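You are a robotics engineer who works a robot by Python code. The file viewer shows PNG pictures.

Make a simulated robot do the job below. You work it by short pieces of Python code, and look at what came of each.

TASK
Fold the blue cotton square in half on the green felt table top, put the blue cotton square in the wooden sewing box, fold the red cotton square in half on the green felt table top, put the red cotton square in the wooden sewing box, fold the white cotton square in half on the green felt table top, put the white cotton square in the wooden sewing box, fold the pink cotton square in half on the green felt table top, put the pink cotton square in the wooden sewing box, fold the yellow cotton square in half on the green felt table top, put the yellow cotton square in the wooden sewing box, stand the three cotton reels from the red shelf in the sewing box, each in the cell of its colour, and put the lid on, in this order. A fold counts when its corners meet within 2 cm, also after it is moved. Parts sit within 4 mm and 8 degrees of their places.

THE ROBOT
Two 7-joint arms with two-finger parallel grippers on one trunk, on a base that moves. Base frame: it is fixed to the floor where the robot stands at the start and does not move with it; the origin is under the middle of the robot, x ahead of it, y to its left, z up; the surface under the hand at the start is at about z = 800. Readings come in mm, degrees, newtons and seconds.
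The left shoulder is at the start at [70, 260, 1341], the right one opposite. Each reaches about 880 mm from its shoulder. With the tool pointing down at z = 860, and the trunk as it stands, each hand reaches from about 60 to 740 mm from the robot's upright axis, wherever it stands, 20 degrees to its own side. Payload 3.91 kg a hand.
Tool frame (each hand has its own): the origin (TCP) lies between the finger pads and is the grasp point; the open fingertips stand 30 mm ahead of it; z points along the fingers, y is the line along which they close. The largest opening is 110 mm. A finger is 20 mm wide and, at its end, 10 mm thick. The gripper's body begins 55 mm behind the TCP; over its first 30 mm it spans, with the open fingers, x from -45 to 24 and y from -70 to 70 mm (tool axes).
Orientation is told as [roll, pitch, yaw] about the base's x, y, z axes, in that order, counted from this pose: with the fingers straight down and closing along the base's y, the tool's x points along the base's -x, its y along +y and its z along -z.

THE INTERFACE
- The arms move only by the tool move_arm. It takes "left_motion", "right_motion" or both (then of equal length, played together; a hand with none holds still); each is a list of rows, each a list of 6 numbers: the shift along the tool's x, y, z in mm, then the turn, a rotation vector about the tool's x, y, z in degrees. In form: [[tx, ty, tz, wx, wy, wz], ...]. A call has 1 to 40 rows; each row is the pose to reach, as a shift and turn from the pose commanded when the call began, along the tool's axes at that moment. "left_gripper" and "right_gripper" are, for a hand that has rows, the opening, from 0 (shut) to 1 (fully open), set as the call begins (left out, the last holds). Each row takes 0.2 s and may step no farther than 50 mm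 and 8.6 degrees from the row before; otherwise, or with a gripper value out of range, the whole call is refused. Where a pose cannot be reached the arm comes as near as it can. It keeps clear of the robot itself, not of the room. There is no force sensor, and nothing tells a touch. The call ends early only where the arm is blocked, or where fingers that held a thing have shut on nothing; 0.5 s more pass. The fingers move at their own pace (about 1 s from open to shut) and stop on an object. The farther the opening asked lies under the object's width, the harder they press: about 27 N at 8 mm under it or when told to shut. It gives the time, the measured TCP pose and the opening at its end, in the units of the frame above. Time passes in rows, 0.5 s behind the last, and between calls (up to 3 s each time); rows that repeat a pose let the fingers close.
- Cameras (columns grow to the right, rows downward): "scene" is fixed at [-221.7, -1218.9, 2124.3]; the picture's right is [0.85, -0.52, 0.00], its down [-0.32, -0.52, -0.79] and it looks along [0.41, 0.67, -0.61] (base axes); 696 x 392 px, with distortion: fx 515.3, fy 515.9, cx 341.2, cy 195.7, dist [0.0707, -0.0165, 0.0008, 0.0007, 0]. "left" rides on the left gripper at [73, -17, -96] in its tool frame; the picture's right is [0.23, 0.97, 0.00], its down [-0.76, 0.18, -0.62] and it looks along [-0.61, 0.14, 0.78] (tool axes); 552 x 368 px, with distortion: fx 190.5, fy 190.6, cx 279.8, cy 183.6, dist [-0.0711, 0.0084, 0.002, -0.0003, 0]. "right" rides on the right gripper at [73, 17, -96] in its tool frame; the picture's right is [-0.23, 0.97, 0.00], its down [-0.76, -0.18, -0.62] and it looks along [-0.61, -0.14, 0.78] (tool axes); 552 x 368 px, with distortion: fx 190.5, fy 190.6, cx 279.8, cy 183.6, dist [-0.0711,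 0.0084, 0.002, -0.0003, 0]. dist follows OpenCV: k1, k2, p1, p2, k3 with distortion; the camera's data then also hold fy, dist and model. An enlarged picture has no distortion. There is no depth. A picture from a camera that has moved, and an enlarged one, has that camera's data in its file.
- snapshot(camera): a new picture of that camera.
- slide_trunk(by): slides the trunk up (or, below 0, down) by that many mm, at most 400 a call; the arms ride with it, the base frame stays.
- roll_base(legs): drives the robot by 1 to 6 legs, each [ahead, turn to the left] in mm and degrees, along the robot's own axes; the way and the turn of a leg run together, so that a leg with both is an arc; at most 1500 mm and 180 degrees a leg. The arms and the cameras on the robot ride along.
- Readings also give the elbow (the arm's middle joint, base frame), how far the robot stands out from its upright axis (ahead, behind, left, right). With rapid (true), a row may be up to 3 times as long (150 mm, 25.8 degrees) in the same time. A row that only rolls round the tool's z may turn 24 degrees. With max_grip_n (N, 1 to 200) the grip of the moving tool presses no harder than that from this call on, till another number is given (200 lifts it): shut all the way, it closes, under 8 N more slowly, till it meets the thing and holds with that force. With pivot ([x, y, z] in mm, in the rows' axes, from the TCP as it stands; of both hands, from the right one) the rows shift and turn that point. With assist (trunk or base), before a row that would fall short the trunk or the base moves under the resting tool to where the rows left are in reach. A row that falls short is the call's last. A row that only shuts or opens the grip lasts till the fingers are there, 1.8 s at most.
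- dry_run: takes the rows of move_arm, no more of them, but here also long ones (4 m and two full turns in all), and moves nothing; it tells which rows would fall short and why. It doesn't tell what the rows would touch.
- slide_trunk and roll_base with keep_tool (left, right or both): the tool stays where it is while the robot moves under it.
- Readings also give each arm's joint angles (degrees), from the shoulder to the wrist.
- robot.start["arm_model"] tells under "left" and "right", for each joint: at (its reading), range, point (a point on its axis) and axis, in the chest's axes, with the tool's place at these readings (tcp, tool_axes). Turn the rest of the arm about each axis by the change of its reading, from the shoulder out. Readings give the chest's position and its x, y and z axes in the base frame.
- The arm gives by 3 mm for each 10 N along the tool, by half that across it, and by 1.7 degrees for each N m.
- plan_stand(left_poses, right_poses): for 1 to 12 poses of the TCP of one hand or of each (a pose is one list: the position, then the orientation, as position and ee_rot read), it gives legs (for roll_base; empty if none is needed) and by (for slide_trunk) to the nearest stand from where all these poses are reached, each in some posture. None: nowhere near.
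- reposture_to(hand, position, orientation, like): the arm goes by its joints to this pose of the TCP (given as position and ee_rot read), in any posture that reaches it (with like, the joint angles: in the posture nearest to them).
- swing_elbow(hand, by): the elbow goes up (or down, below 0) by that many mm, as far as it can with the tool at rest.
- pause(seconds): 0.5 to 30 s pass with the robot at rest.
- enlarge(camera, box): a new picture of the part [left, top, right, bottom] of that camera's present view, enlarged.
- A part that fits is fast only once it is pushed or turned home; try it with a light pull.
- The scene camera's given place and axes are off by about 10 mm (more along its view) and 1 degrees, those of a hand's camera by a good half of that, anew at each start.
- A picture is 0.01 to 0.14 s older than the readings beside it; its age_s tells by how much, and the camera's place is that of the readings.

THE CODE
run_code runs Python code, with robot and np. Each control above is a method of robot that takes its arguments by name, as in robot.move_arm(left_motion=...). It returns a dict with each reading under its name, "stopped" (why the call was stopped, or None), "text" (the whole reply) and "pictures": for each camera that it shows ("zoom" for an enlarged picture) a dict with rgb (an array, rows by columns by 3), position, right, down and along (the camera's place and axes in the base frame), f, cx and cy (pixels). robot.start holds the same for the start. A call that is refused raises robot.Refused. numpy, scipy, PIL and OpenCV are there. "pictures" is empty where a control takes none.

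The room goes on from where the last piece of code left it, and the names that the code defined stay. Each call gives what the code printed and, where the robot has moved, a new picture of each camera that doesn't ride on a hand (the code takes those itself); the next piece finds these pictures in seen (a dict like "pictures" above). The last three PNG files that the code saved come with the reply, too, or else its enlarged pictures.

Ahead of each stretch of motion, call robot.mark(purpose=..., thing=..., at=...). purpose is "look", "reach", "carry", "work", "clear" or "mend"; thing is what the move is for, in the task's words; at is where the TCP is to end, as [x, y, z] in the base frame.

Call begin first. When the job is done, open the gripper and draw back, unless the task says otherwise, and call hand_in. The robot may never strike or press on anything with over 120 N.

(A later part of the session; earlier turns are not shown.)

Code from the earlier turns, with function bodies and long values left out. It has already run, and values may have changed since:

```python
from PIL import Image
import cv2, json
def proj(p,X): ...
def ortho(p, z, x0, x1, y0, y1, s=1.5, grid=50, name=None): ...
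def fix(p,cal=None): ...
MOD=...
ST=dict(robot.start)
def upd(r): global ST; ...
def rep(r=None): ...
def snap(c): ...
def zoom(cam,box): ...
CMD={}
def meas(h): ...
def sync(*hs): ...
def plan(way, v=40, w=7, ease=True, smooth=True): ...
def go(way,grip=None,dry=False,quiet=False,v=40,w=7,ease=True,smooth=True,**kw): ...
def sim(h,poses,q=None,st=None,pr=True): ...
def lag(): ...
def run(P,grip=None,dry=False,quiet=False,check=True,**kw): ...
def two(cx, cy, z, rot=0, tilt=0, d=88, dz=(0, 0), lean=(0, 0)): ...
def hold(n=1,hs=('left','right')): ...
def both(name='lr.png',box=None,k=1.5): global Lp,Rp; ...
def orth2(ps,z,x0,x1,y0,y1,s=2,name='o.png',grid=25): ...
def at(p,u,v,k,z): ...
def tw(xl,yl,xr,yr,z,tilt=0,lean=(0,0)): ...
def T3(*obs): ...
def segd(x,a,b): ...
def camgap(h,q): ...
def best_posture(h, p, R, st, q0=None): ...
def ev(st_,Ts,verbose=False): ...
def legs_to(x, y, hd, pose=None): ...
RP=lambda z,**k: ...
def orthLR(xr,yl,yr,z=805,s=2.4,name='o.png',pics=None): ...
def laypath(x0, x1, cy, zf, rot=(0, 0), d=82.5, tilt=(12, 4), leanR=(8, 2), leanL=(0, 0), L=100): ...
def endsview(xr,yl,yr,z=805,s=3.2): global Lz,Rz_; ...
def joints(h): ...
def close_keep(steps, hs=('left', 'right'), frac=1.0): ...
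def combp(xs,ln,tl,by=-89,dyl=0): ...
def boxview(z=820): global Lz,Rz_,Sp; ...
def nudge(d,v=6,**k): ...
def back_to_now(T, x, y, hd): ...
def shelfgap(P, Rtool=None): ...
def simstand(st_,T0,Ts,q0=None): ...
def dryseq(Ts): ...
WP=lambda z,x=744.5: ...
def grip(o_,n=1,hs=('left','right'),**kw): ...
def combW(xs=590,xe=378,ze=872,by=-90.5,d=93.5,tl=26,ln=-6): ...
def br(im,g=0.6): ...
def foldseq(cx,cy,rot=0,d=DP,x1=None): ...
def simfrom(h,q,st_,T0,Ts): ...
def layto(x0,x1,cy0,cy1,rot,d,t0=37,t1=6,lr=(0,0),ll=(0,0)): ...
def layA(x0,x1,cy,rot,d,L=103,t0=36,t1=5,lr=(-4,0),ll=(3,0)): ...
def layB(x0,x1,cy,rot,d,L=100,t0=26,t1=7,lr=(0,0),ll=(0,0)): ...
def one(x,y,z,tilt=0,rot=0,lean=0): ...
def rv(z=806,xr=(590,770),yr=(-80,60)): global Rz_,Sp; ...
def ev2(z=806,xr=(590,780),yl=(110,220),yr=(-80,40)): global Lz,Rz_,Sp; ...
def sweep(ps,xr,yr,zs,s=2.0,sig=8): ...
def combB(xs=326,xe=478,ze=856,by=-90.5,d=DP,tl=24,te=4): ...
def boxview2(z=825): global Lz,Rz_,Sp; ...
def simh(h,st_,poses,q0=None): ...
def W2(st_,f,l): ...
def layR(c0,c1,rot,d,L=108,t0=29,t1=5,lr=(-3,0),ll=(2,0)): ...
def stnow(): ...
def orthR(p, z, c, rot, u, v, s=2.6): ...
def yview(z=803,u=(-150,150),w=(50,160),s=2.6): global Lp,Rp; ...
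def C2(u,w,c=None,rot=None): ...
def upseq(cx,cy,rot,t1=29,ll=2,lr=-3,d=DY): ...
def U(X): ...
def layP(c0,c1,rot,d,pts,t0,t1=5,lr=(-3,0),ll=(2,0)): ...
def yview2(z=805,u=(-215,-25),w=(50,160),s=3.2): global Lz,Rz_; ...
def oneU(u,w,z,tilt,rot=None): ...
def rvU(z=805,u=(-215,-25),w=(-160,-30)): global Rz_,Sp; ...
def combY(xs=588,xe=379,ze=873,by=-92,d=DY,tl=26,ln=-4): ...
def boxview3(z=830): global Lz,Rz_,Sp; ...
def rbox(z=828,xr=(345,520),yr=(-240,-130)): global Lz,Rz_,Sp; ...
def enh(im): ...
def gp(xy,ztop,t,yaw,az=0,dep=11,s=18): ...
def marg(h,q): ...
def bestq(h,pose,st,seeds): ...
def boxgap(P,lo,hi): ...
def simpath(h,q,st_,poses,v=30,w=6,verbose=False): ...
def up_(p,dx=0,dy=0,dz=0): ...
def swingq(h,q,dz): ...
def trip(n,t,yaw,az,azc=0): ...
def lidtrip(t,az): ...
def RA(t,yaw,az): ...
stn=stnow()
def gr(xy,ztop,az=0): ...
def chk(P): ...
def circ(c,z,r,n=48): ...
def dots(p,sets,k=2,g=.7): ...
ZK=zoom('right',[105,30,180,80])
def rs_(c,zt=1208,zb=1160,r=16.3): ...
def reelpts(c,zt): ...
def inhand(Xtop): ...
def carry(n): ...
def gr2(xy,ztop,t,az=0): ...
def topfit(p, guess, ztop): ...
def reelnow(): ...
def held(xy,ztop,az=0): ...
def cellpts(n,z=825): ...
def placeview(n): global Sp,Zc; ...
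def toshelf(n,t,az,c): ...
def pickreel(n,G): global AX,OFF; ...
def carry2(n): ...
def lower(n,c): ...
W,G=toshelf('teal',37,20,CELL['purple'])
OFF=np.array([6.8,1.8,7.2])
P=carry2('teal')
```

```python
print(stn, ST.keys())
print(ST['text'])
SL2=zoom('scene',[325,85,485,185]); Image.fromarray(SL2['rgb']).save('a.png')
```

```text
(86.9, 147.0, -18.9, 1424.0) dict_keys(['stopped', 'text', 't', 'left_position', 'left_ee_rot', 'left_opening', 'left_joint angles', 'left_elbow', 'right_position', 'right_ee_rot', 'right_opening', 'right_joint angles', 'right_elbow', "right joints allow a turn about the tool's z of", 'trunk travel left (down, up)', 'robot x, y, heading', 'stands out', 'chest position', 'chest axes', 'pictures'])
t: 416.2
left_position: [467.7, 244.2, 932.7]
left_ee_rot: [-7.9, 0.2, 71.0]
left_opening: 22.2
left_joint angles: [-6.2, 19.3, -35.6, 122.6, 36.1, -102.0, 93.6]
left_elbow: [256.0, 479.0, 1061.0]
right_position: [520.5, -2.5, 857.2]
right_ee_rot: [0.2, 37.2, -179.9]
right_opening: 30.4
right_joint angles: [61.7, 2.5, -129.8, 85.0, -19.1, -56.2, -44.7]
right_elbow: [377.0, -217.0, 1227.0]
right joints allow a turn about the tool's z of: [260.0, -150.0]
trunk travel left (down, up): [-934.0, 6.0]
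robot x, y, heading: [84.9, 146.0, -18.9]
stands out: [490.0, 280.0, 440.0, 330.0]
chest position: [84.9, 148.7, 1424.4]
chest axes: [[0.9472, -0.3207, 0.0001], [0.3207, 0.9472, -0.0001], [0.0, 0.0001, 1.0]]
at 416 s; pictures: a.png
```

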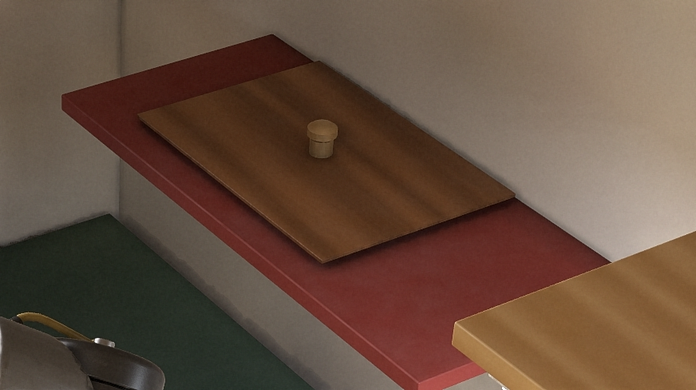

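```python
import time
t0=time.time()
q0=np.array(ST['right_joint angles'])
up0=up_(CMD['right'],-10,0,62)
res=[]
for hd in (-18.9,-12,-8,-3):
  st_=(86.9,147.0,hd,1424.)
  for t in (25,37,48):
    for az in (0,20,35):
      # first rise at present stand
      r0=simpath('right',q0,stn,[up0]);q=r0[-1][3]
      r=simpath('right',q,st_,lidtrip(t,az))
      res.append((hd,t,az,[int(x[0]) for x in r],int(min(x[1] for x in r)),int(min(x[2] for x in r))))
      print(res[-1])
print(time.time()-t0)
```

```text
(-18.9, 25, 0, [2, -50, -50, -50, -50, 5, 12, 22], 74, 121)
(-18.9, 25, 20, [7, -50, -50, -50, -50, 11, 21, 25], 116, 132)
(-18.9, 25, 35, [16, -50, -50, -50, -50, 11, 22, 27], 106, 126)
(-18.9, 37, 0, [2, -50, -50, -50, -50, 2, 2, 9], 69, 124)
(-18.9, 37, 20, [17, -50, -50, -50, -50, 11, 17, 23], 85, 126)
(-18.9, 37, 35, [18, 3, -50, -50, -50, 16, 19, 25], 89, 122)
(-18.9, 48, 0, [2, -50, -50, -50, -50, -50, -50, -50], 76, 149)
(-18.9, 48, 20, [18, 7, 2, 2, 6, 10, 16, 24], 88, 123)
(-18.9, 48, 35, [18, 10, 3, 3, 8, 13, 19, 27], 88, 121)
(-12, 25, 0, [2, -50, -50, -50, -50, 2, 5, 15], 94, 95)
(-12, 25, 20, [4, 2, -50, -50, -50, 2, 12, 20], 102, 98)
(-12, 25, 35, [17, 4, -50, -50, 2, 10, 16, 22], 107, 106)
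(-12, 37, 0, [2, 3, -50, -50, 2, 2, 2, 7], 106, 106)
(-12, 37, 20, [12, 11, 6, 6, 2, 2, 11, 19], 108, 97)
(-12, 37, 35, [19, 14, 8, 8, 13, 9, 14, 21], 108, 99)
(-12, 48, 0, [2, 5, 2, 2, 2, -50, -50, 2], 88, 145)
(-12, 48, 20, [19, 16, 13, 13, 5, 3, 11, 20], 88, 99)
(-12, 48, 35, [19, 19, 14, 15, 9, 7, 14, 23], 88, 96)
(-8, 25, 0, [2, 3, -50, -50, 2, 2, 4, 12], 119, 84)
(-8, 25, 20, [3, 4, -50, -50, 3, 4, 11, 18], 116, 82)
(-8, 25, 35, [16, 11, 3, 2, 7, 8, 13, 19], 112, 93)
(-8, 37, 0, [2, 4, 4, 4, 2, -50, -50, 2], 108, 99)
(-8, 37, 20, [10, 11, 13, 13, 2, 2, 8, 16], 108, 81)
(-8, 37, 35, [19, 20, 15, 15, 9, 6, 11, 19], 108, 90)
(-8, 48, 0, [2, 5, 7, 7, 2, -50, -50, 3], 88, 152)
(-8, 48, 20, [19, 21, 19, 19, -50, -50, 9, 14], 88, 79)
(-8, 48, 35, [19, 25, 21, 21, 5, 3, 12, 21], 88, 85)
(-3, 25, 0, [2, 3, 6, 6, 2, 2, 3, 8], 117, 77)
(-3, 25, 20, [2, 3, 11, 12, 2, 2, 7, 14], 114, 62)
(-3, 25, 35, [15, 15, 13, 13, 8, 5, 9, 16], 109, 75)
(-3, 37, 0, [2, 4, 12, 12, 2, -50, -50, 2], 108, 119)
(-3, 37, 20, [6, 8, 19, 21, -50, -50, 5, 14], 108, 63)
(-3, 37, 35, [20, 27, 23, 23, 4, 2, 8, 16], 108, 83)
(-3, 48, 0, [2, 5, 12, 13, -50, -50, -50, 0], 88, 148)
(-3, 48, 20, [12, 15, 26, 26, -50, -50, 6, 16], 88, 61)
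(-3, 48, 35, [17, 22, 29, 29, -50, -50, 9, 19], 88, 74)
4.370207071304321
at 416 s; pictures: none, as the robot has not moved
```

```python
r0=simpath('right',q0,stn,[up0]);qq=r0[-1][3]
for hd in (-18.9,-11):
  st_=(86.9,147.0,hd,1424.)
  for t in ((42,48,54,60) if hd<-15 else (37,42)):
    for az in (25,35,45,55):
      r=simpath('right',qq,st_,lidtrip(t,az))
      print(hd,t,az,[int(x[0]) for x in r],int(min(x[1] for x in r)),int(min(x[2] for x in r)), r[2][3].round(0), r[6][3].round(0))
print(MOD['right']['rng'].T)
```

```text
-18.9 42 25 [18, 5, -50, -50, 2, 3, 17, 24] 93 122 [ 83.  -8. -76.  49. -54. -20. -89.] [  24.   40.  -76.  110.   -7.  -42. -131.]
-18.9 42 35 [18, 6, -50, -50, 5, 14, 19, 26] 98 122 [ 88.  -8. -90.  48. -46.  -3. -89.] [  40.   42.  -95.  108.   -6.  -32. -124.]
-18.9 42 45 [18, 6, -50, -50, 4, 17, 22, 28] 91 122 [  94.   -8. -112.   49.  -33.   19.  -82.] [  58.   39. -119.  105.    1.  -22. -119.]
-18.9 42 55 [18, 5, -50, -50, 2, 15, 12, 12] 86 122 [  97.   -8. -124.   48.  -21.   36.  -80.] [  68.   33. -135.  102.    6.  -13. -117.]
-18.9 48 25 [18, 8, 2, 3, 7, 11, 16, 25] 88 122 [  91.   -8. -102.   58.  -36.  -11.  -70.] [  35.   41.  -99.  108.   14.  -35. -130.]
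-18.9 48 35 [18, 10, 3, 3, 8, 13, 19, 27] 88 121 [  93.   -7. -108.   56.  -29.    1.  -74.] [  48.   41. -114.  106.   13.  -27. -125.]
-18.9 48 45 [18, 10, 2, 3, 8, 16, 22, 23] 88 121 [  94.   -8. -114.   51.  -23.   15.  -78.] [  57.   39. -124.  103.   12.  -17. -123.]
-18.9 48 55 [18, 9, -50, -50, 7, 21, 26, 27] 87 122 [  91.   -8. -111.   42.  -26.   26.  -92.] [  57.   40. -120.  100.    3.   -7. -127.]
-18.9 54 25 [18, 10, 5, 5, 9, 10, 17, 26] 75 122 [  91.   -5. -107.   64.  -26.  -16.  -67.] [  33.   41. -102.  106.   24.  -29. -135.]
-18.9 54 35 [18, 12, 6, 6, 10, 12, 20, 26] 75 122 [  93.   -4. -113.   62.  -18.   -3.  -71.] [  48.   40. -121.  103.   25.  -21. -127.]
-18.9 54 45 [18, 12, 5, 6, 10, 16, 17, 16] 75 121 [  93.   -5. -118.   56.  -12.   11.  -75.] [  57.   38. -130.  100.   23.  -12. -124.]
-18.9 54 55 [18, 11, 3, 4, 9, 13, 11, 10] 75 122 [  92.   -7. -122.   46.   -7.   26.  -79.] [  62.   36. -136.   96.   21.   -2. -123.]
-18.9 60 25 [18, 11, 6, 6, 10, 9, 19, 29] 61 122 [  92.   -4. -115.   68.  -15.  -19.  -64.] [  36.   40. -111.  102.   36.  -22. -135.]
-18.9 60 35 [18, 12, 7, 7, 11, 12, 17, 17] 61 122 [  94.   -3. -121.   65.   -7.   -6.  -68.] [  50.   37. -129.   99.   38.  -16. -127.]
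-18.9 60 45 [16, 12, 7, 7, 11, 10, 9, 8] 61 122 [  93.   -3. -124.   59.   -1.    8.  -72.] [  57.   36. -137.   96.   35.   -7. -123.]
-18.9 60 55 [13, 12, 5, 6, 10, 5, 5, 4] 61 122 [  91.   -5. -126.   49.    4.   23.  -75.] [  61.   34. -141.   92.   32.    3. -122.]
-11 37 25 [19, 14, 8, 9, 9, 6, 11, 19] 108 100 [ 92.  -2. -96.  57. -52.  -9. -68.] [  31.   47.  -89.  115.   -1.  -47. -120.]
-11 37 35 [19, 15, 9, 10, 12, 8, 13, 20] 108 97 [  95.   -1. -103.   57.  -46.    2.  -74.] [  43.   47. -102.  113.   -3.  -39. -118.]
-11 37 45 [19, 16, 9, 9, 14, 11, 16, 23] 108 95 [  96.   -1. -109.   54.  -40.   14.  -81.] [  53.   47. -113.  111.   -4.  -30. -118.]
-11 37 55 [19, 15, 7, 8, 13, 14, 19, 25] 108 95 [  97.   -3. -116.   48.  -34.   26.  -87.] [  60.   45. -121.  108.   -4.  -21. -121.]
-11 42 25 [19, 17, 12, 12, 8, 5, 11, 19] 99 97 [ 92.   2. -97.  65. -46. -14. -67.] [  24.   47.  -84.  114.    7.  -43. -130.]
-11 42 35 [19, 18, 13, 13, 10, 7, 13, 21] 99 95 [  94.    3. -104.   63.  -39.   -2.  -72.] [  41.   48. -104.  112.    7.  -34. -125.]
-11 42 45 [19, 19, 13, 13, 13, 10, 16, 23] 99 94 [  96.    3. -111.   60.  -32.   10.  -78.] [  52.   47. -117.  110.    6.  -25. -123.]
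-11 42 55 [19, 18, 11, 12, 16, 14, 19, 21] 99 94 [  97.    1. -117.   54.  -27.   23.  -84.] [  60.   45. -125.  107.    5.  -16. -124.]
[[ -66.   -10.5 -147.     2.   -84.  -115.  -172. ]
 [ 170.   147.   147.   144.    84.   115.   172. ]]
at 416 s; pictures: none, as the robot has not moved
```

```python
TL,AZ=40,38
u1=up_(CMD['right'],-10,0,62);u2=(np.array([470,-50,1010.]),RA(TL,180,20))
P=plan({'right':[up_(CMD['right'],-3,0,25),u1,u2]},v=26,w=6)
r=chk(P)
rr=simpath('right',sim('right',P['right'],pr=False)[-1][0],(86.9,147,-11,1424.),lidtrip(TL,AZ),verbose=True)
```

```text
right marg [14, 15, 17, 18, 20, 20, 16, 14, 13] shelf 208 wood 132 ymax -224 q [  81.   20. -134.  122.   -8.  -58.  -66.]
DRY: every row is in reach
   [ 609.   21. 1190.] [ 108.   18. -123.  115.  -28.  -23.  -51.] m 14 shelf 138 wood 90 elb [ 436. -282. 1522.]
   [ 756.   70. 1248.] [ 108.    4. -120.   79.  -30.    3.  -56.] m 14 shelf 125 wood 185 elb [ 464. -193. 1529.]
   [ 801.   70. 1208.] [ 102.   -1. -123.   63.  -26.    9.  -61.] m 9 shelf 103 wood 209 elb [ 478. -162. 1484.]
   [ 801.   70. 1233.] [ 104.   -1. -122.   64.  -28.   10.  -60.] m 9 shelf 128 wood 218 elb [ 475. -163. 1501.]
   [ 539.   -9. 1235.] [ 116.   25. -122.  132.  -33.  -27.  -43.] m 11 shelf 128 wood 201 elb [ 399. -318. 1565.]
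   [ 469.  -79. 1070.] [  84.   44. -127.  132.  -13.  -43.  -86.] m 9 shelf 210 wood 141 elb [ 341. -416. 1377.]
   [436. -98. 909.] [  58.   44. -127.  112.   14.  -34. -116.] m 14 shelf 232 wood 167 elb [ 291. -405. 1253.]
   [436. -98. 969.] [  65.   47. -127.  122.    8.  -39. -112.] m 19 shelf 267 wood 211 elb [ 292. -424. 1290.]
at 416 s; pictures: scene
```

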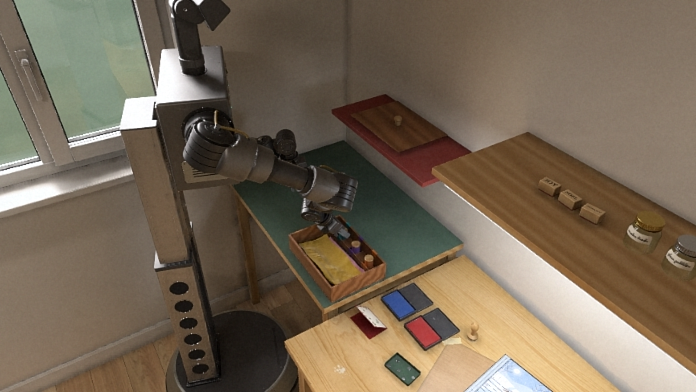

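```python
robot.mark(purpose='clear',thing='teal cotton reel',at=[470,-50,1010])
grip(44,2,hs=('right',))
print(lag())
run(P)
Rb=snap('right');Image.fromarray(br(cv2.resize(Rb['rgb'],None,fx=2,fy=2,interpolation=cv2.INTER_CUBIC),.7)).save('a.png')
Sp=zoom('scene',[280,210,400,305]);Image.fromarray(Sp['rgb']).save('b.png')
```

```text
{'left': [-1.0, 0.7, 0.6, 22.2], 'right': [0.5, 1.3, 0.1, 43.7]}
t 419.2 stopped None base [84.9, 146.0, -18.9] chest [85.3, 149.0, 1424.1]
  left [467.8, 244.4, 932.6] [-7.8, 0.2, 71.0] open 22.2 q [  -6.   19.  -36.  123.   36. -102.   94.] elb [256.0, 480.0, 1060.0]
  right [469.9, -48.8, 1010.9] [-0.2, 40.1, -160.3] open 43.7 q [  75.   24. -125.  122.  -14.  -58.  -70.] elb [345.0, -356.0, 1316.0]
at 419 s; pictures: scene, a.png, b.png
```

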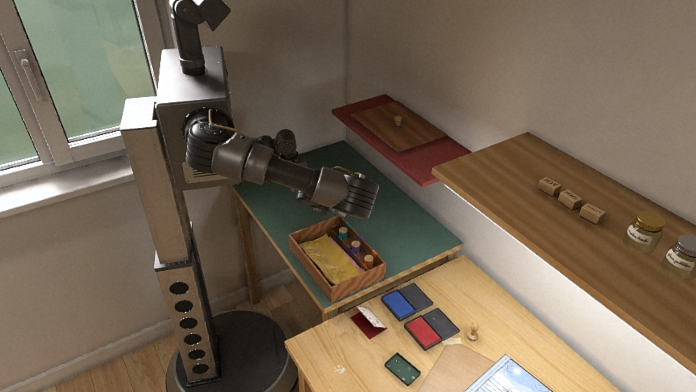

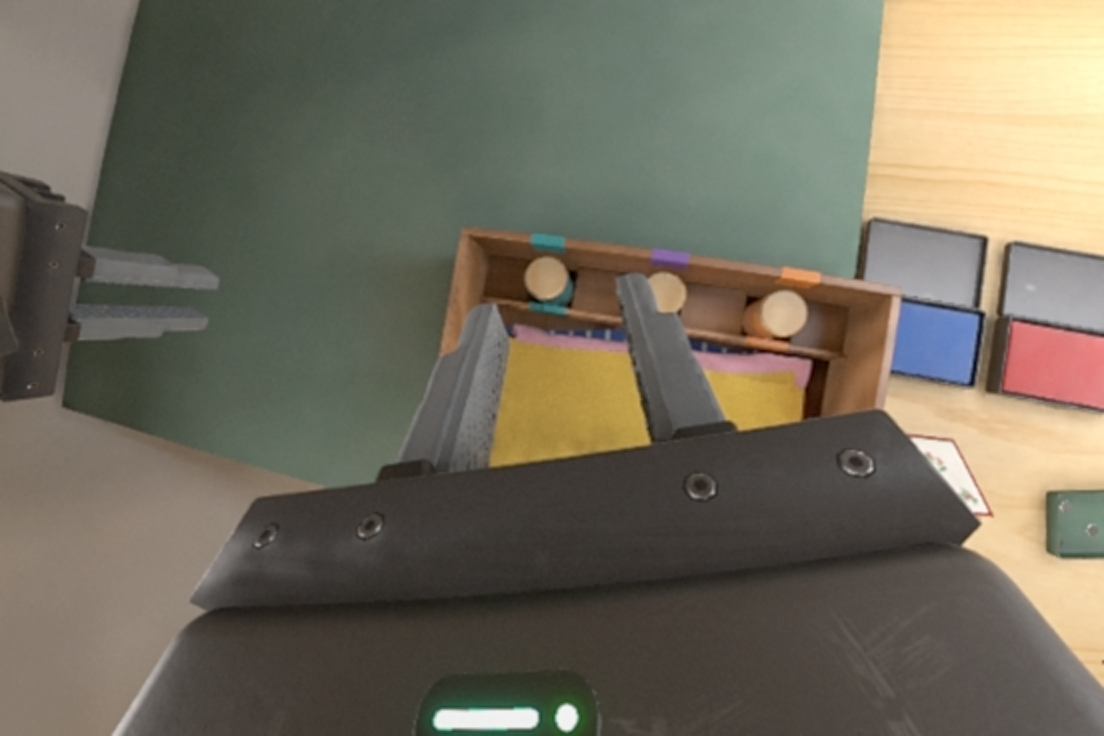

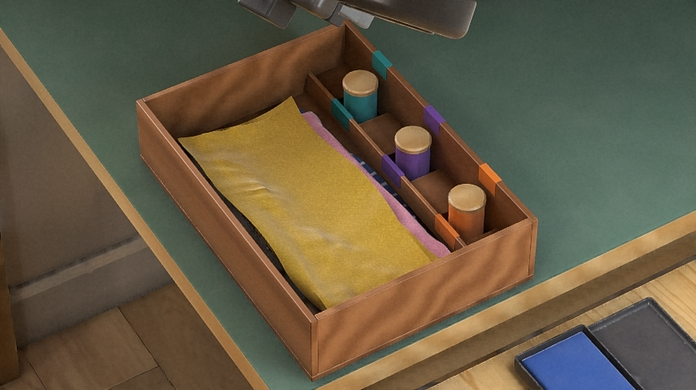

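```python
Zb0=zoom('right',[205,95,465,240]);SB0=zoom('scene',[280,210,400,305])
Image.fromarray(br(ortho(fix(Zb0),871,470,580,-260,80,4,10),.7)).save('o.png')
Image.fromarray(br(Zb0['rgb'],.7)).save('a.png')
```

```text
at 419 s; pictures: o.png, a.png
```

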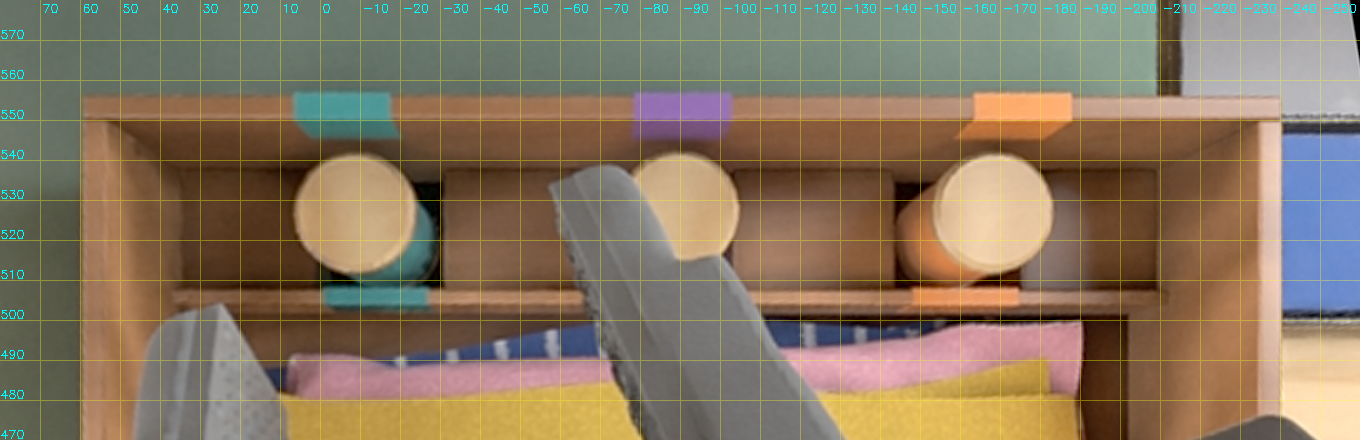

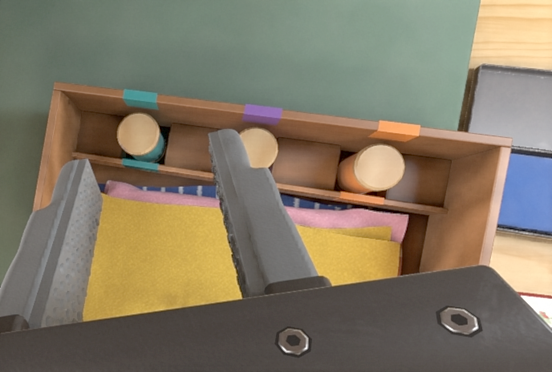

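```python
G=gp((812,79),1198,TL,180,AZ,7,16)
robot.mark(purpose='reach',thing='lid',at=[round(float(v)) for v in G[0]])
r=upd(robot.roll_base(legs=[[0,8]]));sync('left','right');rep();stn=stnow();print(stn)
Zb1=zoom('right',[235,70,495,240])
Image.fromarray(br(ortho(fix(Zb1),871,440,580,-260,80,4,10),.7)).save('o.png')
way=[(np.array([520,20,1150.]),RA(TL,180,33)),(np.array([600,30,1250.]),RA(TL,180,AZ)),up_(G,-40,-20,62)]
P=plan({'right':way},v=38,w=6);r=chk(P)
print([p.round(0) for p,_ in P['right']])
```

```text
t 420.6 stopped None base [89.3, 150.4, -10.9] chest [85.7, 150.4, 1424.1]
  left [451.6, 296.2, 932.6] [-7.8, 0.3, 78.8] open 22.2 q [  -6.   19.  -36.  123.   36. -102.   94.] elb [210.0, 500.0, 1061.0]
  right [493.7, 6.3, 1010.7] [0.0, 39.9, -152.2] open 43.7 q [  75.   24. -125.  122.  -15.  -58.  -70.] elb [412.0, -315.0, 1317.0]
(85.7, 150.4, -10.9, 1424.1)
right marg [20, 16, 14, 13, 12, 14, 18, 24, 30, 28, 26, 23, 20, 18] shelf 160 wood 92 ymax -211 q [ 106.    8. -112.   77.  -37.    3.  -63.]
DRY: every row is in reach
[array([ 494.,    8., 1031.]), array([ 498.,   12., 1067.]), array([ 505.,   15., 1101.]), array([ 514.,   18., 1133.]), array([ 525.,   21., 1163.]), array([ 543.,   24., 1197.]), array([ 566.,   26., 1228.]), array([ 592.,   29., 1247.]), array([ 619.,   33., 1254.]), array([ 650.,   37., 1259.]), array([ 684.,   41., 1262.]), array([ 720.,   46., 1264.]), array([ 750.,   51., 1265.]), array([ 764.,   53., 1265.])]
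at 421 s; pictures: scene, o.png
```

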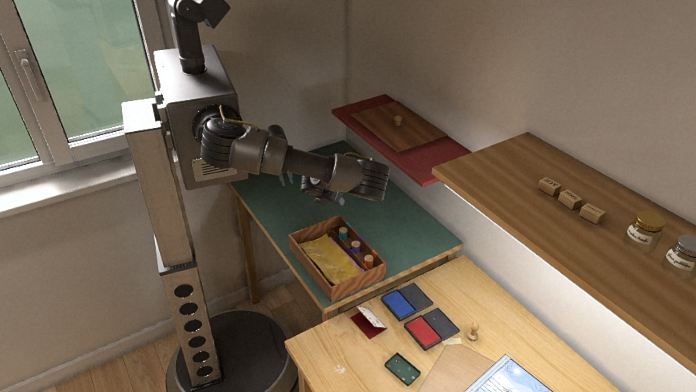

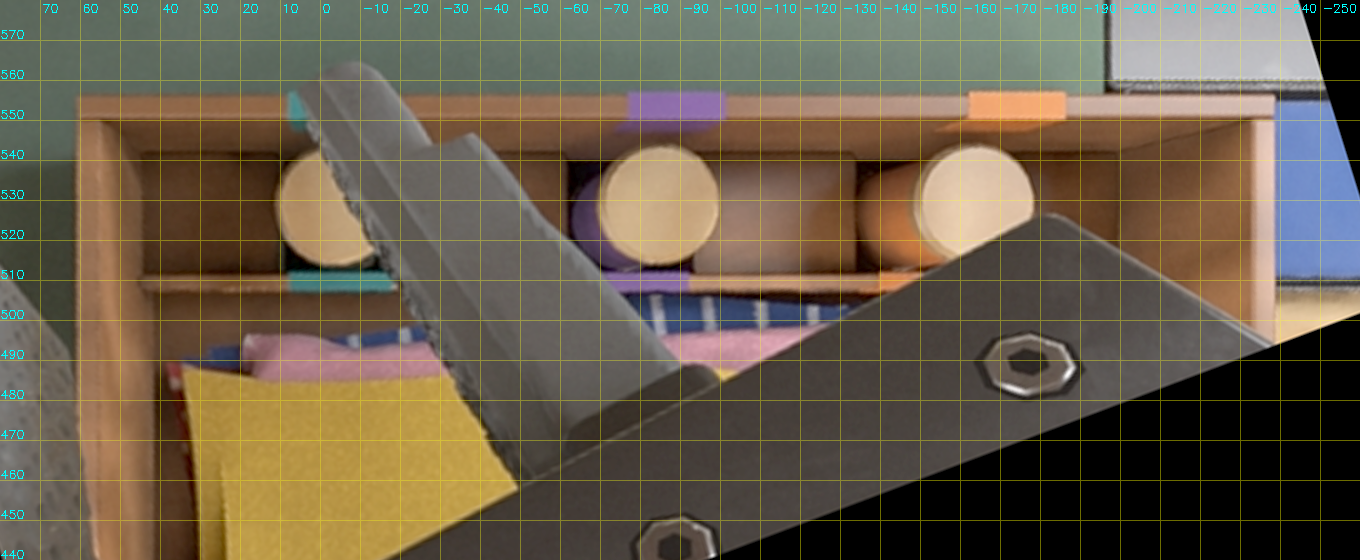

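```python
run(P,grip={'right':58})
Rl=snap('right');Image.fromarray(br(cv2.resize(Rl['rgb'],None,fx=2,fy=2,interpolation=cv2.INTER_CUBIC),.7)).save('a.png')
uv=proj(fix(Rl),[[812,79,1190]])[0];print(uv)
Zk1=zoom('right',[uv[0]-45,uv[1]-30,uv[0]+45,uv[1]+30])
Image.fromarray(dots(Zk1,[(circ((812,79),1198,14),(0,255,0)),(circ((812,79),1170,10.5),(0,255,255))],2,.6)).save('b.png')
Image.fromarray(br(ortho(fix(Rl),1170,680,940,-100,260,3.4,20),.6)).save('o.png')
```

```text
t 423.9 stopped None base [89.3, 150.4, -10.9] chest [85.3, 148.7, 1424.4]
  left [451.2, 295.1, 932.9] [-7.9, 0.2, 78.8] open 22.2 q [  -6.   19.  -36.  123.   36. -102.   94.] elb [210.0, 500.0, 1061.0]
  right [763.6, 51.2, 1265.4] [-0.1, 39.8, -142.1] open 57.3 q [ 106.    8. -113.   76.  -36.    4.  -62.] elb [460.0, -211.0, 1521.0]
[287.  128.8]
at 424 s; pictures: scene, a.png, b.png, o.png
```

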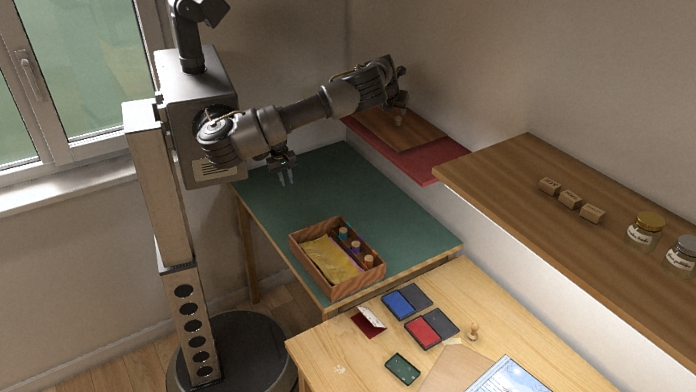

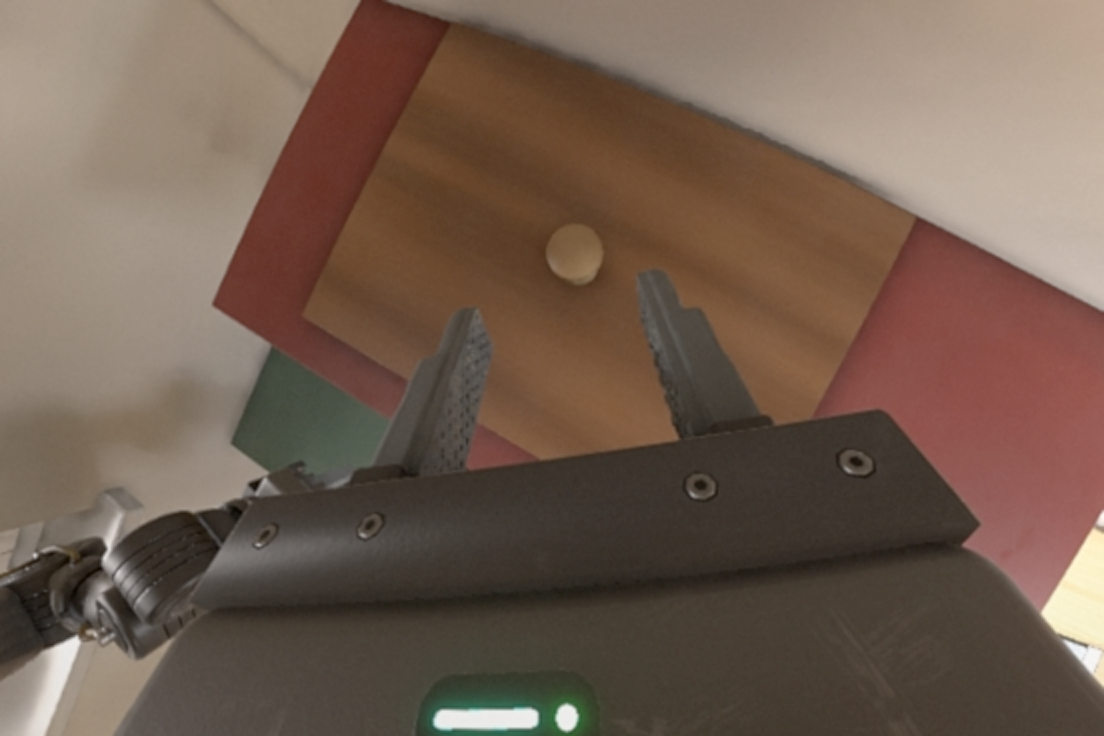

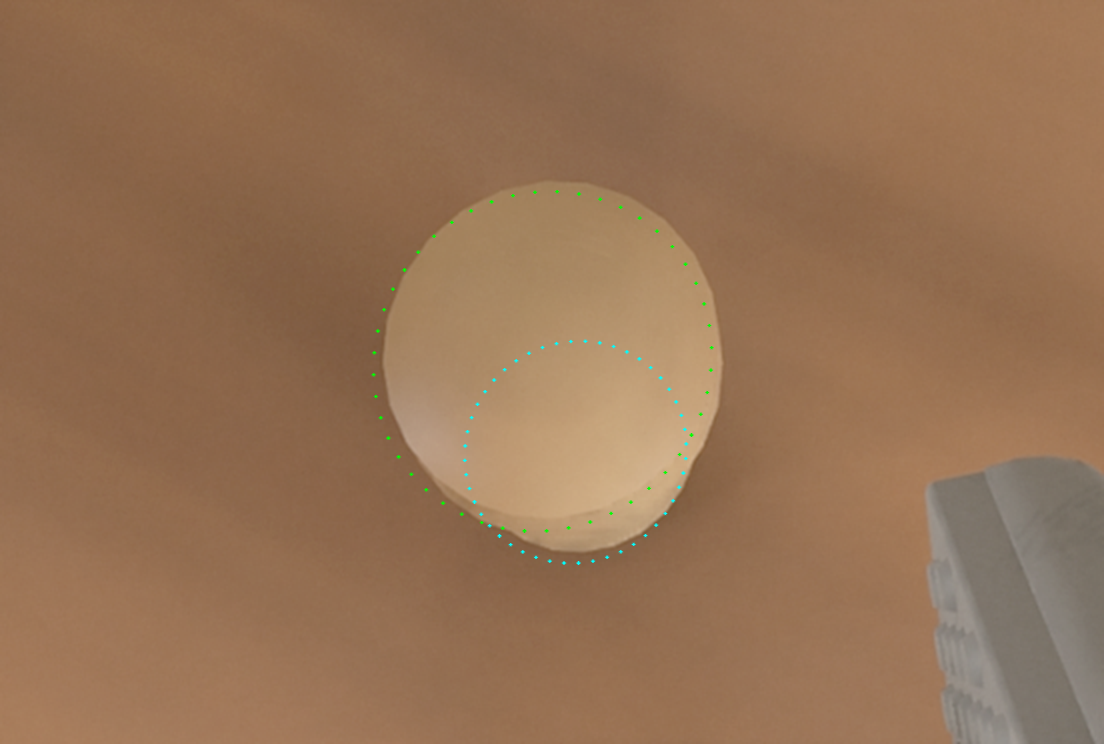

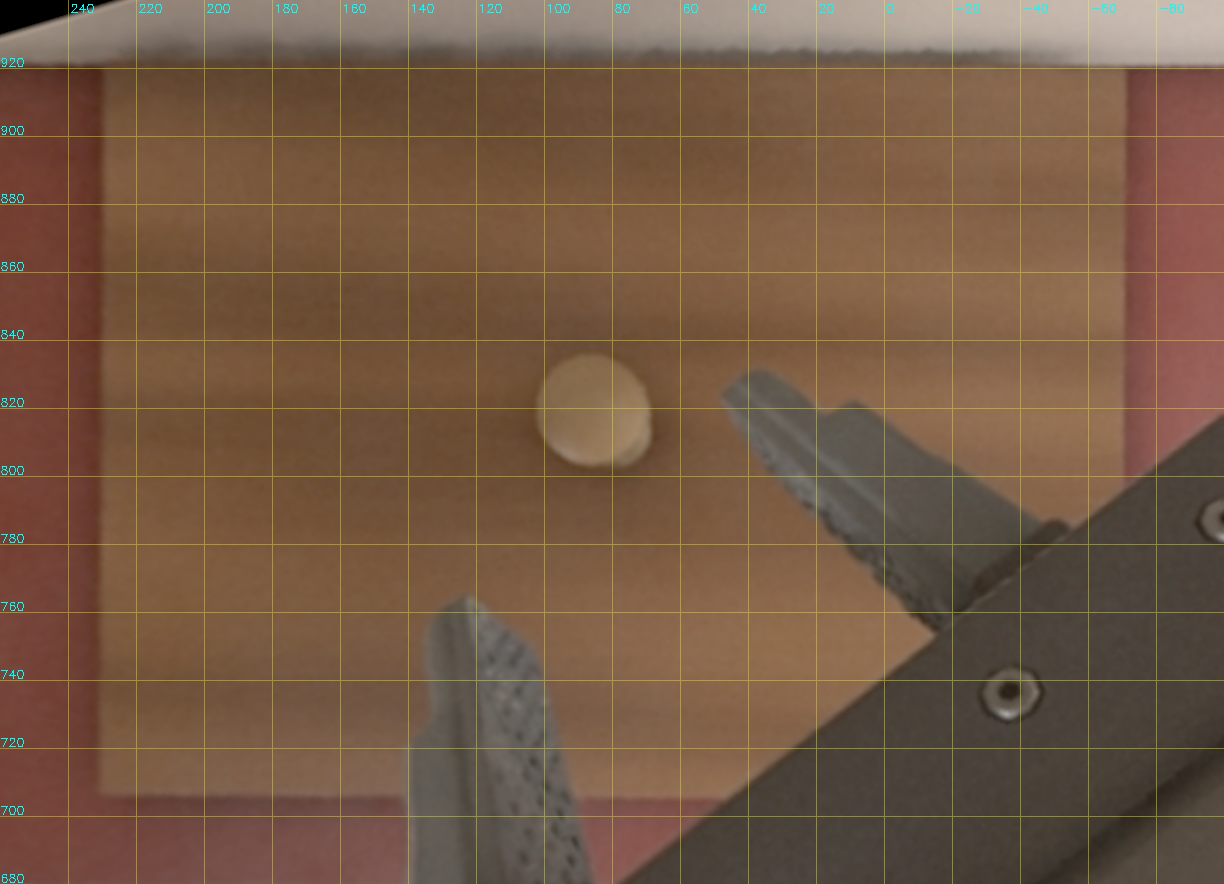

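```python
Sk=zoom('scene',[386,111,411,131]);print(Sk['rgb'].shape,Sk['f'])
K=np.array([812.8,79.6])
sets=[(circ(K,1198,14,24),(0,255,0)),(circ(K,1170.5,10.5,24),(0,255,255)),(circ(K,1188,14,24),(255,0,0))]
Image.fromarray(dots(Sk,sets,1.4,.55)).save('a.png')
def cropdots(p,sets,c,h,k,g=.6):
    im=dots(p,sets,k,g);u,v=(proj(fix(p),[c])[0]+.5)*k
    return im[max(0,int(v-h)):int(v+h),max(0,int(u-h)):int(u+h)]
Image.fromarray(cropdots(SL2,sets,[*K,1185],300,10)).save('b.png')
try:
    print(ZK['position'],ZK['rgb'].shape);Image.fromarray(dots(ZK,sets,2,.6)).save('o.png')
except Exception as e: print(e)
```

```text
(390, 696, 3) 8232.0
[ 684.  -157.7 1381.4] (372, 552, 3)
at 424 s; pictures: a.png, b.png, o.png
```

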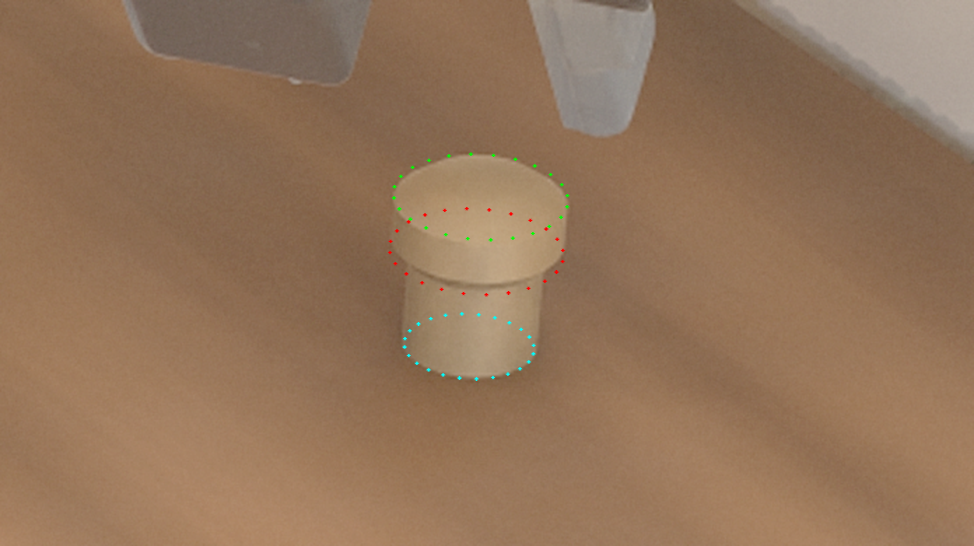

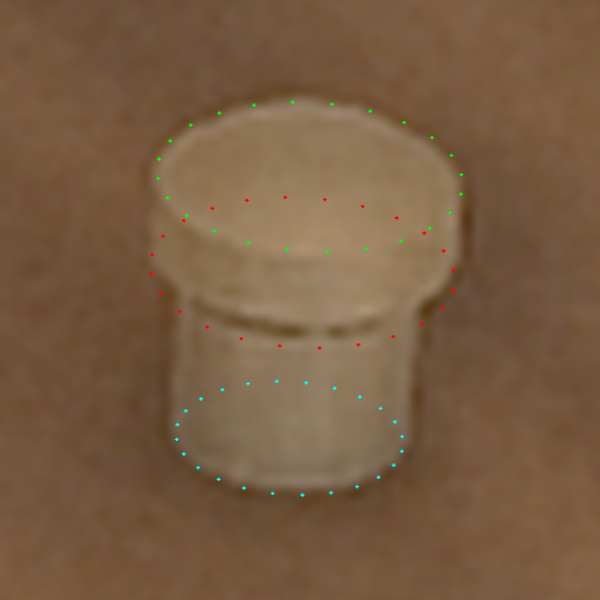

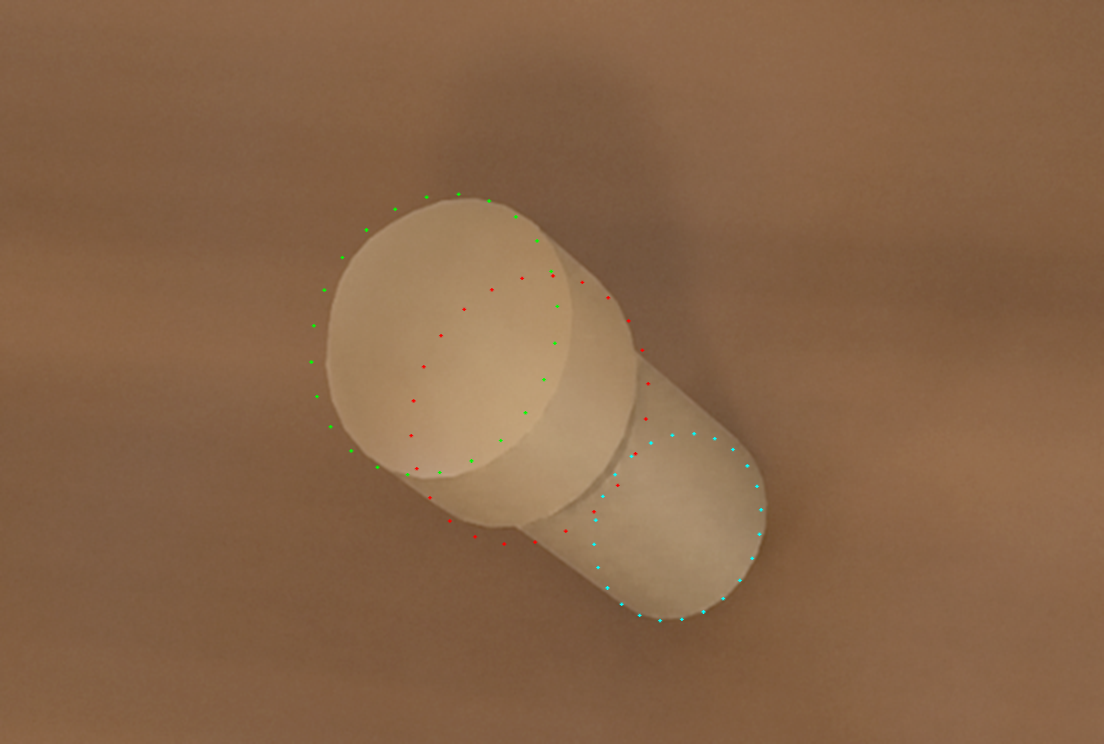

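```python
Kc=at(Zk1,552,349,2,1198);print(Kc)
Rg=RA(TL,180,AZ);Kt=Kc[:2]-1.2*Rg[:2,1];print(Kt, lag())
G=gp(Kt,1198,TL,180,AZ,6,14.5);print(G[0])
robot.mark(purpose='reach',thing='lid',at=[round(float(v),1) for v in G[0]])
P=plan({'right':[up_(G,-8,-6,20),G]},v=18,w=5);chk(P);run(P);print(lag())
Zk2=zoom('right',[195,85,365,215])
sets=[(circ(Kc,1198,14,24),(0,255,0))]
Image.fromarray(dots(Zk2,sets,1.8,.6)).save('b.png')
Sk=zoom('scene',[376,101,421,136]);Image.fromarray(br(Sk['rgb'],.6)).save('a.png')
Rl2=snap('right');Image.fromarray(br(ortho(fix(Rl2),1170,680,940,-100,260,3.4,20),.6)).save('o.png')
```

```text
[ 813.3   78.6 1198. ]
[812.5  79.5] {'left': [-0.4, -1.1, 0.3, 22.2], 'right': [-0.3, -1.5, 0.1, 57.3]}
[ 805.2   73.8 1203.1]
right marg [16, 15, 13, 11, 10, 9] shelf 98 wood 200 ymax -160 q [  98.   -1. -117.   60.  -31.    8.  -67.]
DRY: every row is in reach
t 425.6 stopped None base [89.3, 150.4, -10.9] chest [85.2, 148.6, 1424.4]
  left [451.2, 295.1, 932.9] [-7.9, 0.2, 78.8] open 22.2 q [  -6.   19.  -36.  123.   36. -102.   94.] elb [210.0, 500.0, 1061.0]
  right [804.6, 72.2, 1202.7] [-0.1, 39.8, -142.2] open 57.3 q [  98.   -0. -116.   60.  -32.    8.  -67.] elb [480.0, -162.0, 1465.0]
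{'left': [-0.4, -1.1, 0.3, 22.2], 'right': [-0.6, -1.6, -0.4, 57.3]}
at 426 s; pictures: scene, b.png, a.png, o.png
```

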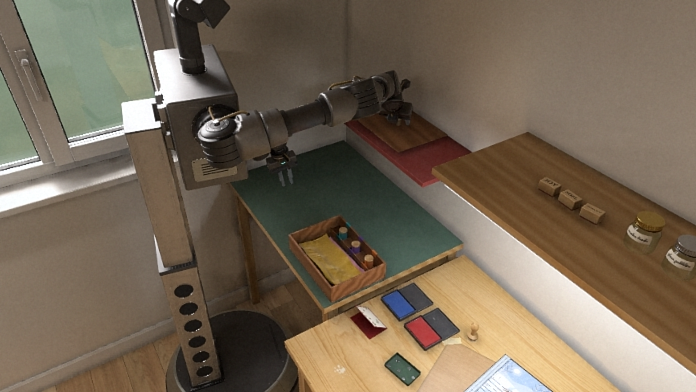

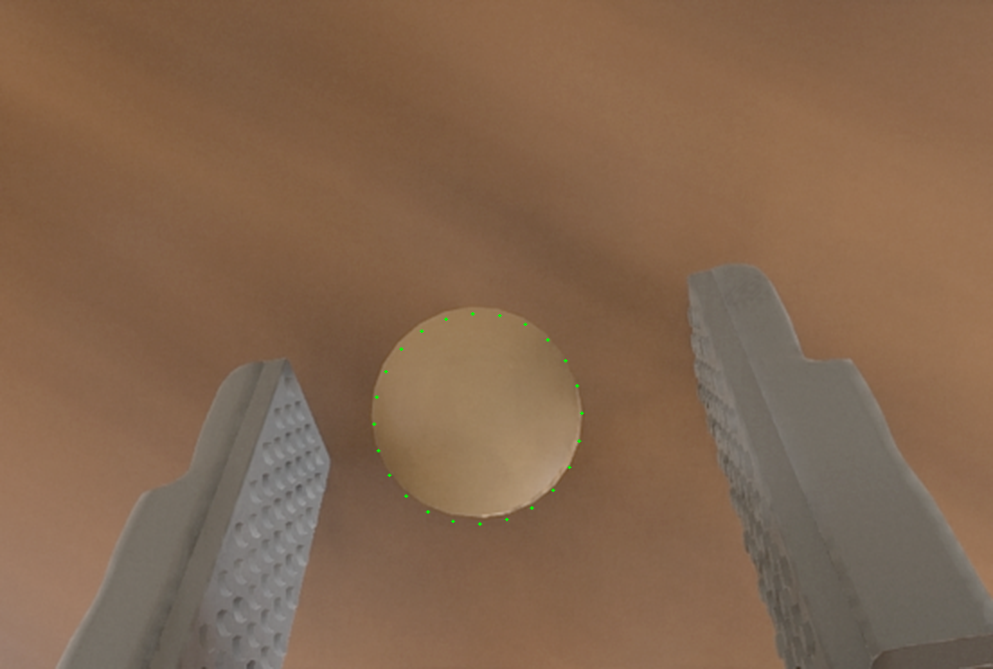

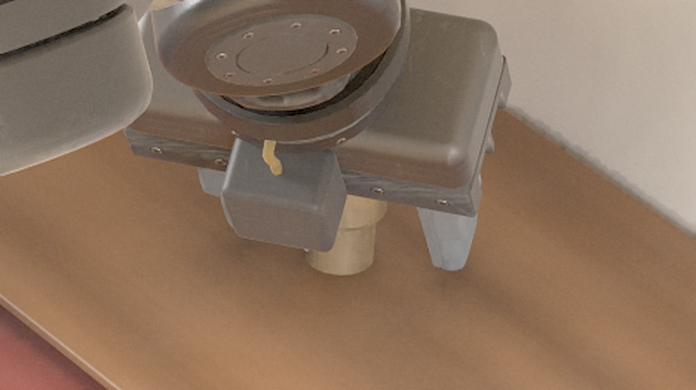

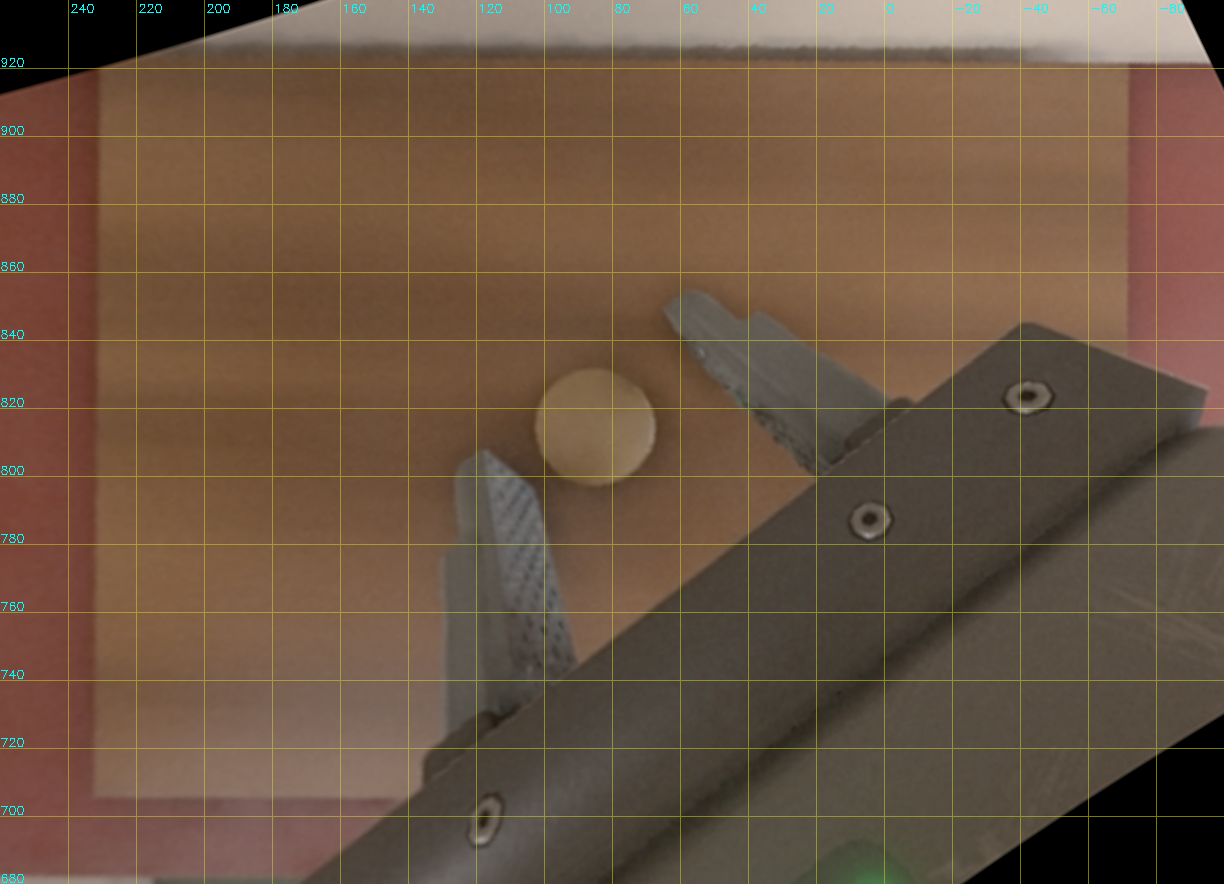

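```python
grip(0,1,hs=('right',),max_grip_n=200);print(lag())
Zk3=zoom('right',[195,85,365,215]);Rl3=snap('right');Mg=meas('right')
Image.fromarray(dots(Zk3,sets,1.8,.6)).save('b.png')
robot.mark(purpose='carry',thing='lid',at=[440,-95,904])
if 24<lag()['right'][3]<29.5:
    go({'right':[up_(G,-1,0,8),up_(G,-6,-1,24)]},v=7,w=4);print(lag())
Zk4=zoom('right',[195,85,365,215]);Rl4=snap('right')
Image.fromarray(np.hstack([br(Zk3['rgb'],.6),br(Zk4['rgb'],.6)])).save('b.png')
Image.fromarray(np.hstack([br(Rl3['rgb'],.6),br(Rl4['rgb'],.6)])).save('o.png')
SL4=zoom('scene',[325,85,485,185]); Image.fromarray(br(SL4['rgb'],.7)).save('a.png')
```

```text
{'left': [-0.5, -0.8, 0.3, 22.2], 'right': [-0.2, -1.5, -0.2, 27.3]}
t 429.1 stopped None base [89.3, 150.4, -10.9] chest [85.9, 148.6, 1424.4]
  left [451.5, 295.1, 932.8] [-7.8, 0.2, 78.8] open 22.2 q [  -6.   19.  -36.  123.   36. -102.   94.] elb [210.0, 500.0, 1061.0]
  right [799.2, 70.9, 1227.1] [-0.1, 39.7, -142.2] open 27.3 q [ 101.    1. -115.   63.  -34.    8.  -66.] elb [476.0, -169.0, 1484.0]
{'left': [-0.1, -1.1, 0.2, 22.2], 'right': [0.0, -1.9, -0.0, 27.3]}
at 429 s; pictures: scene, b.png, o.png, a.png
```

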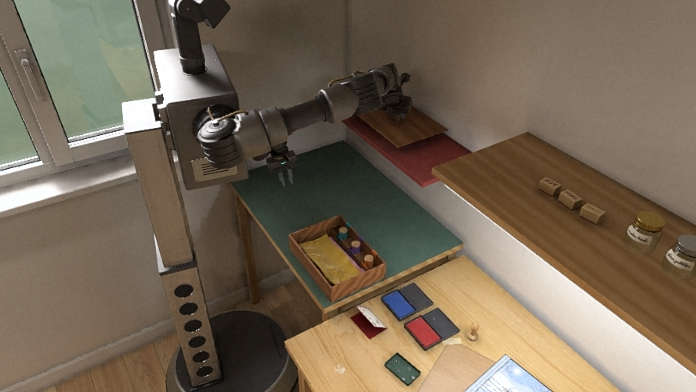

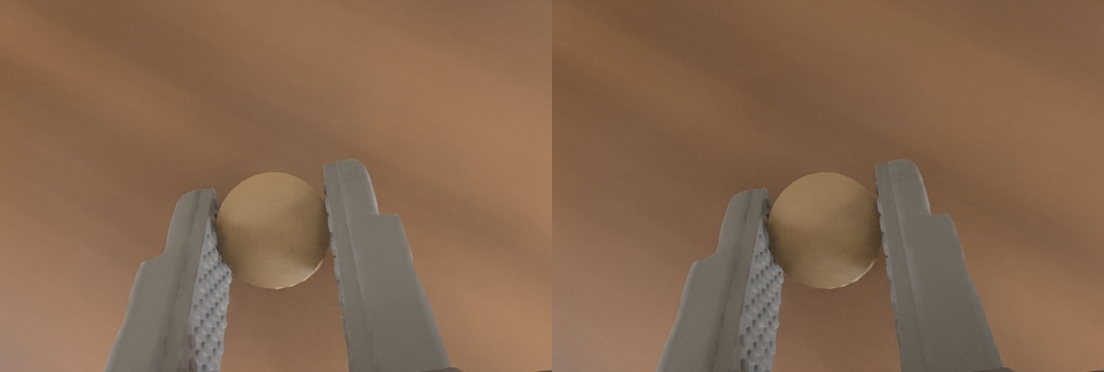

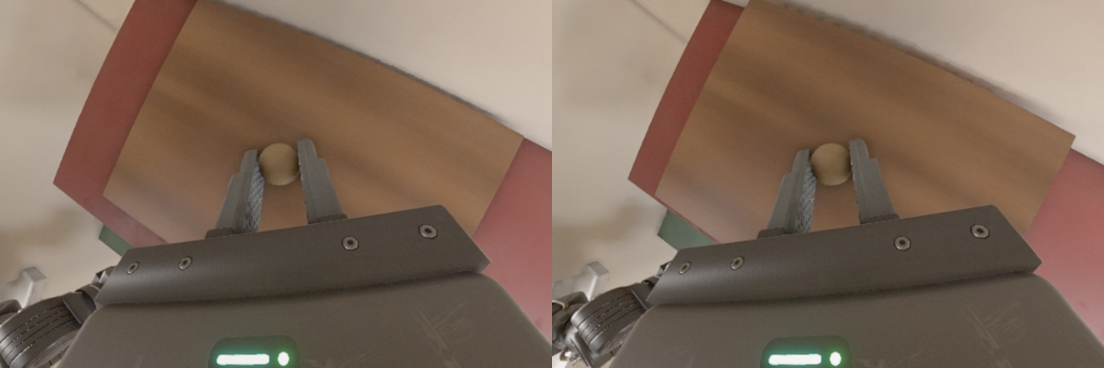

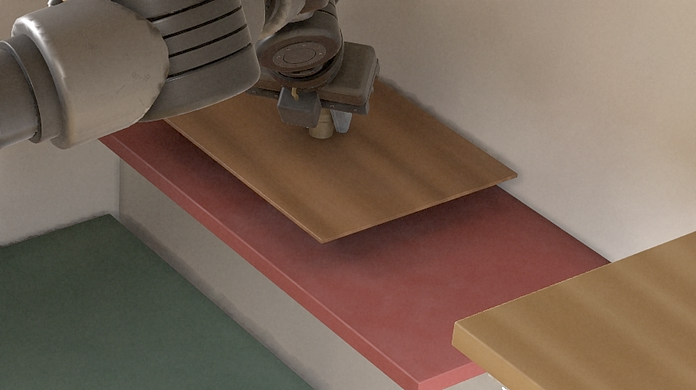

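```python
zt=1170.7+meas('right')[0][2]-Mg[0][2];print(zt,Mg[0],meas('right')[0])
Image.fromarray(br(ortho(fix(Rl4),zt,680,940,-100,260,3.6,10),.6)).save('o.png')
Sc=zoom('scene',[386,128,414,146]);Image.fromarray(br(Sc['rgb'],.6)).save('a.png');print(Sc['f'])
Image.fromarray(br(ortho(fix(SL4),zt,680,940,-100,260,3.6,10),.6)).save('b.png')
```

```text
1194.9 [ 805.    72.3 1202.9] [ 799.2   70.9 1227.1]
8232.0
at 429 s; pictures: o.png, a.png, b.png
```

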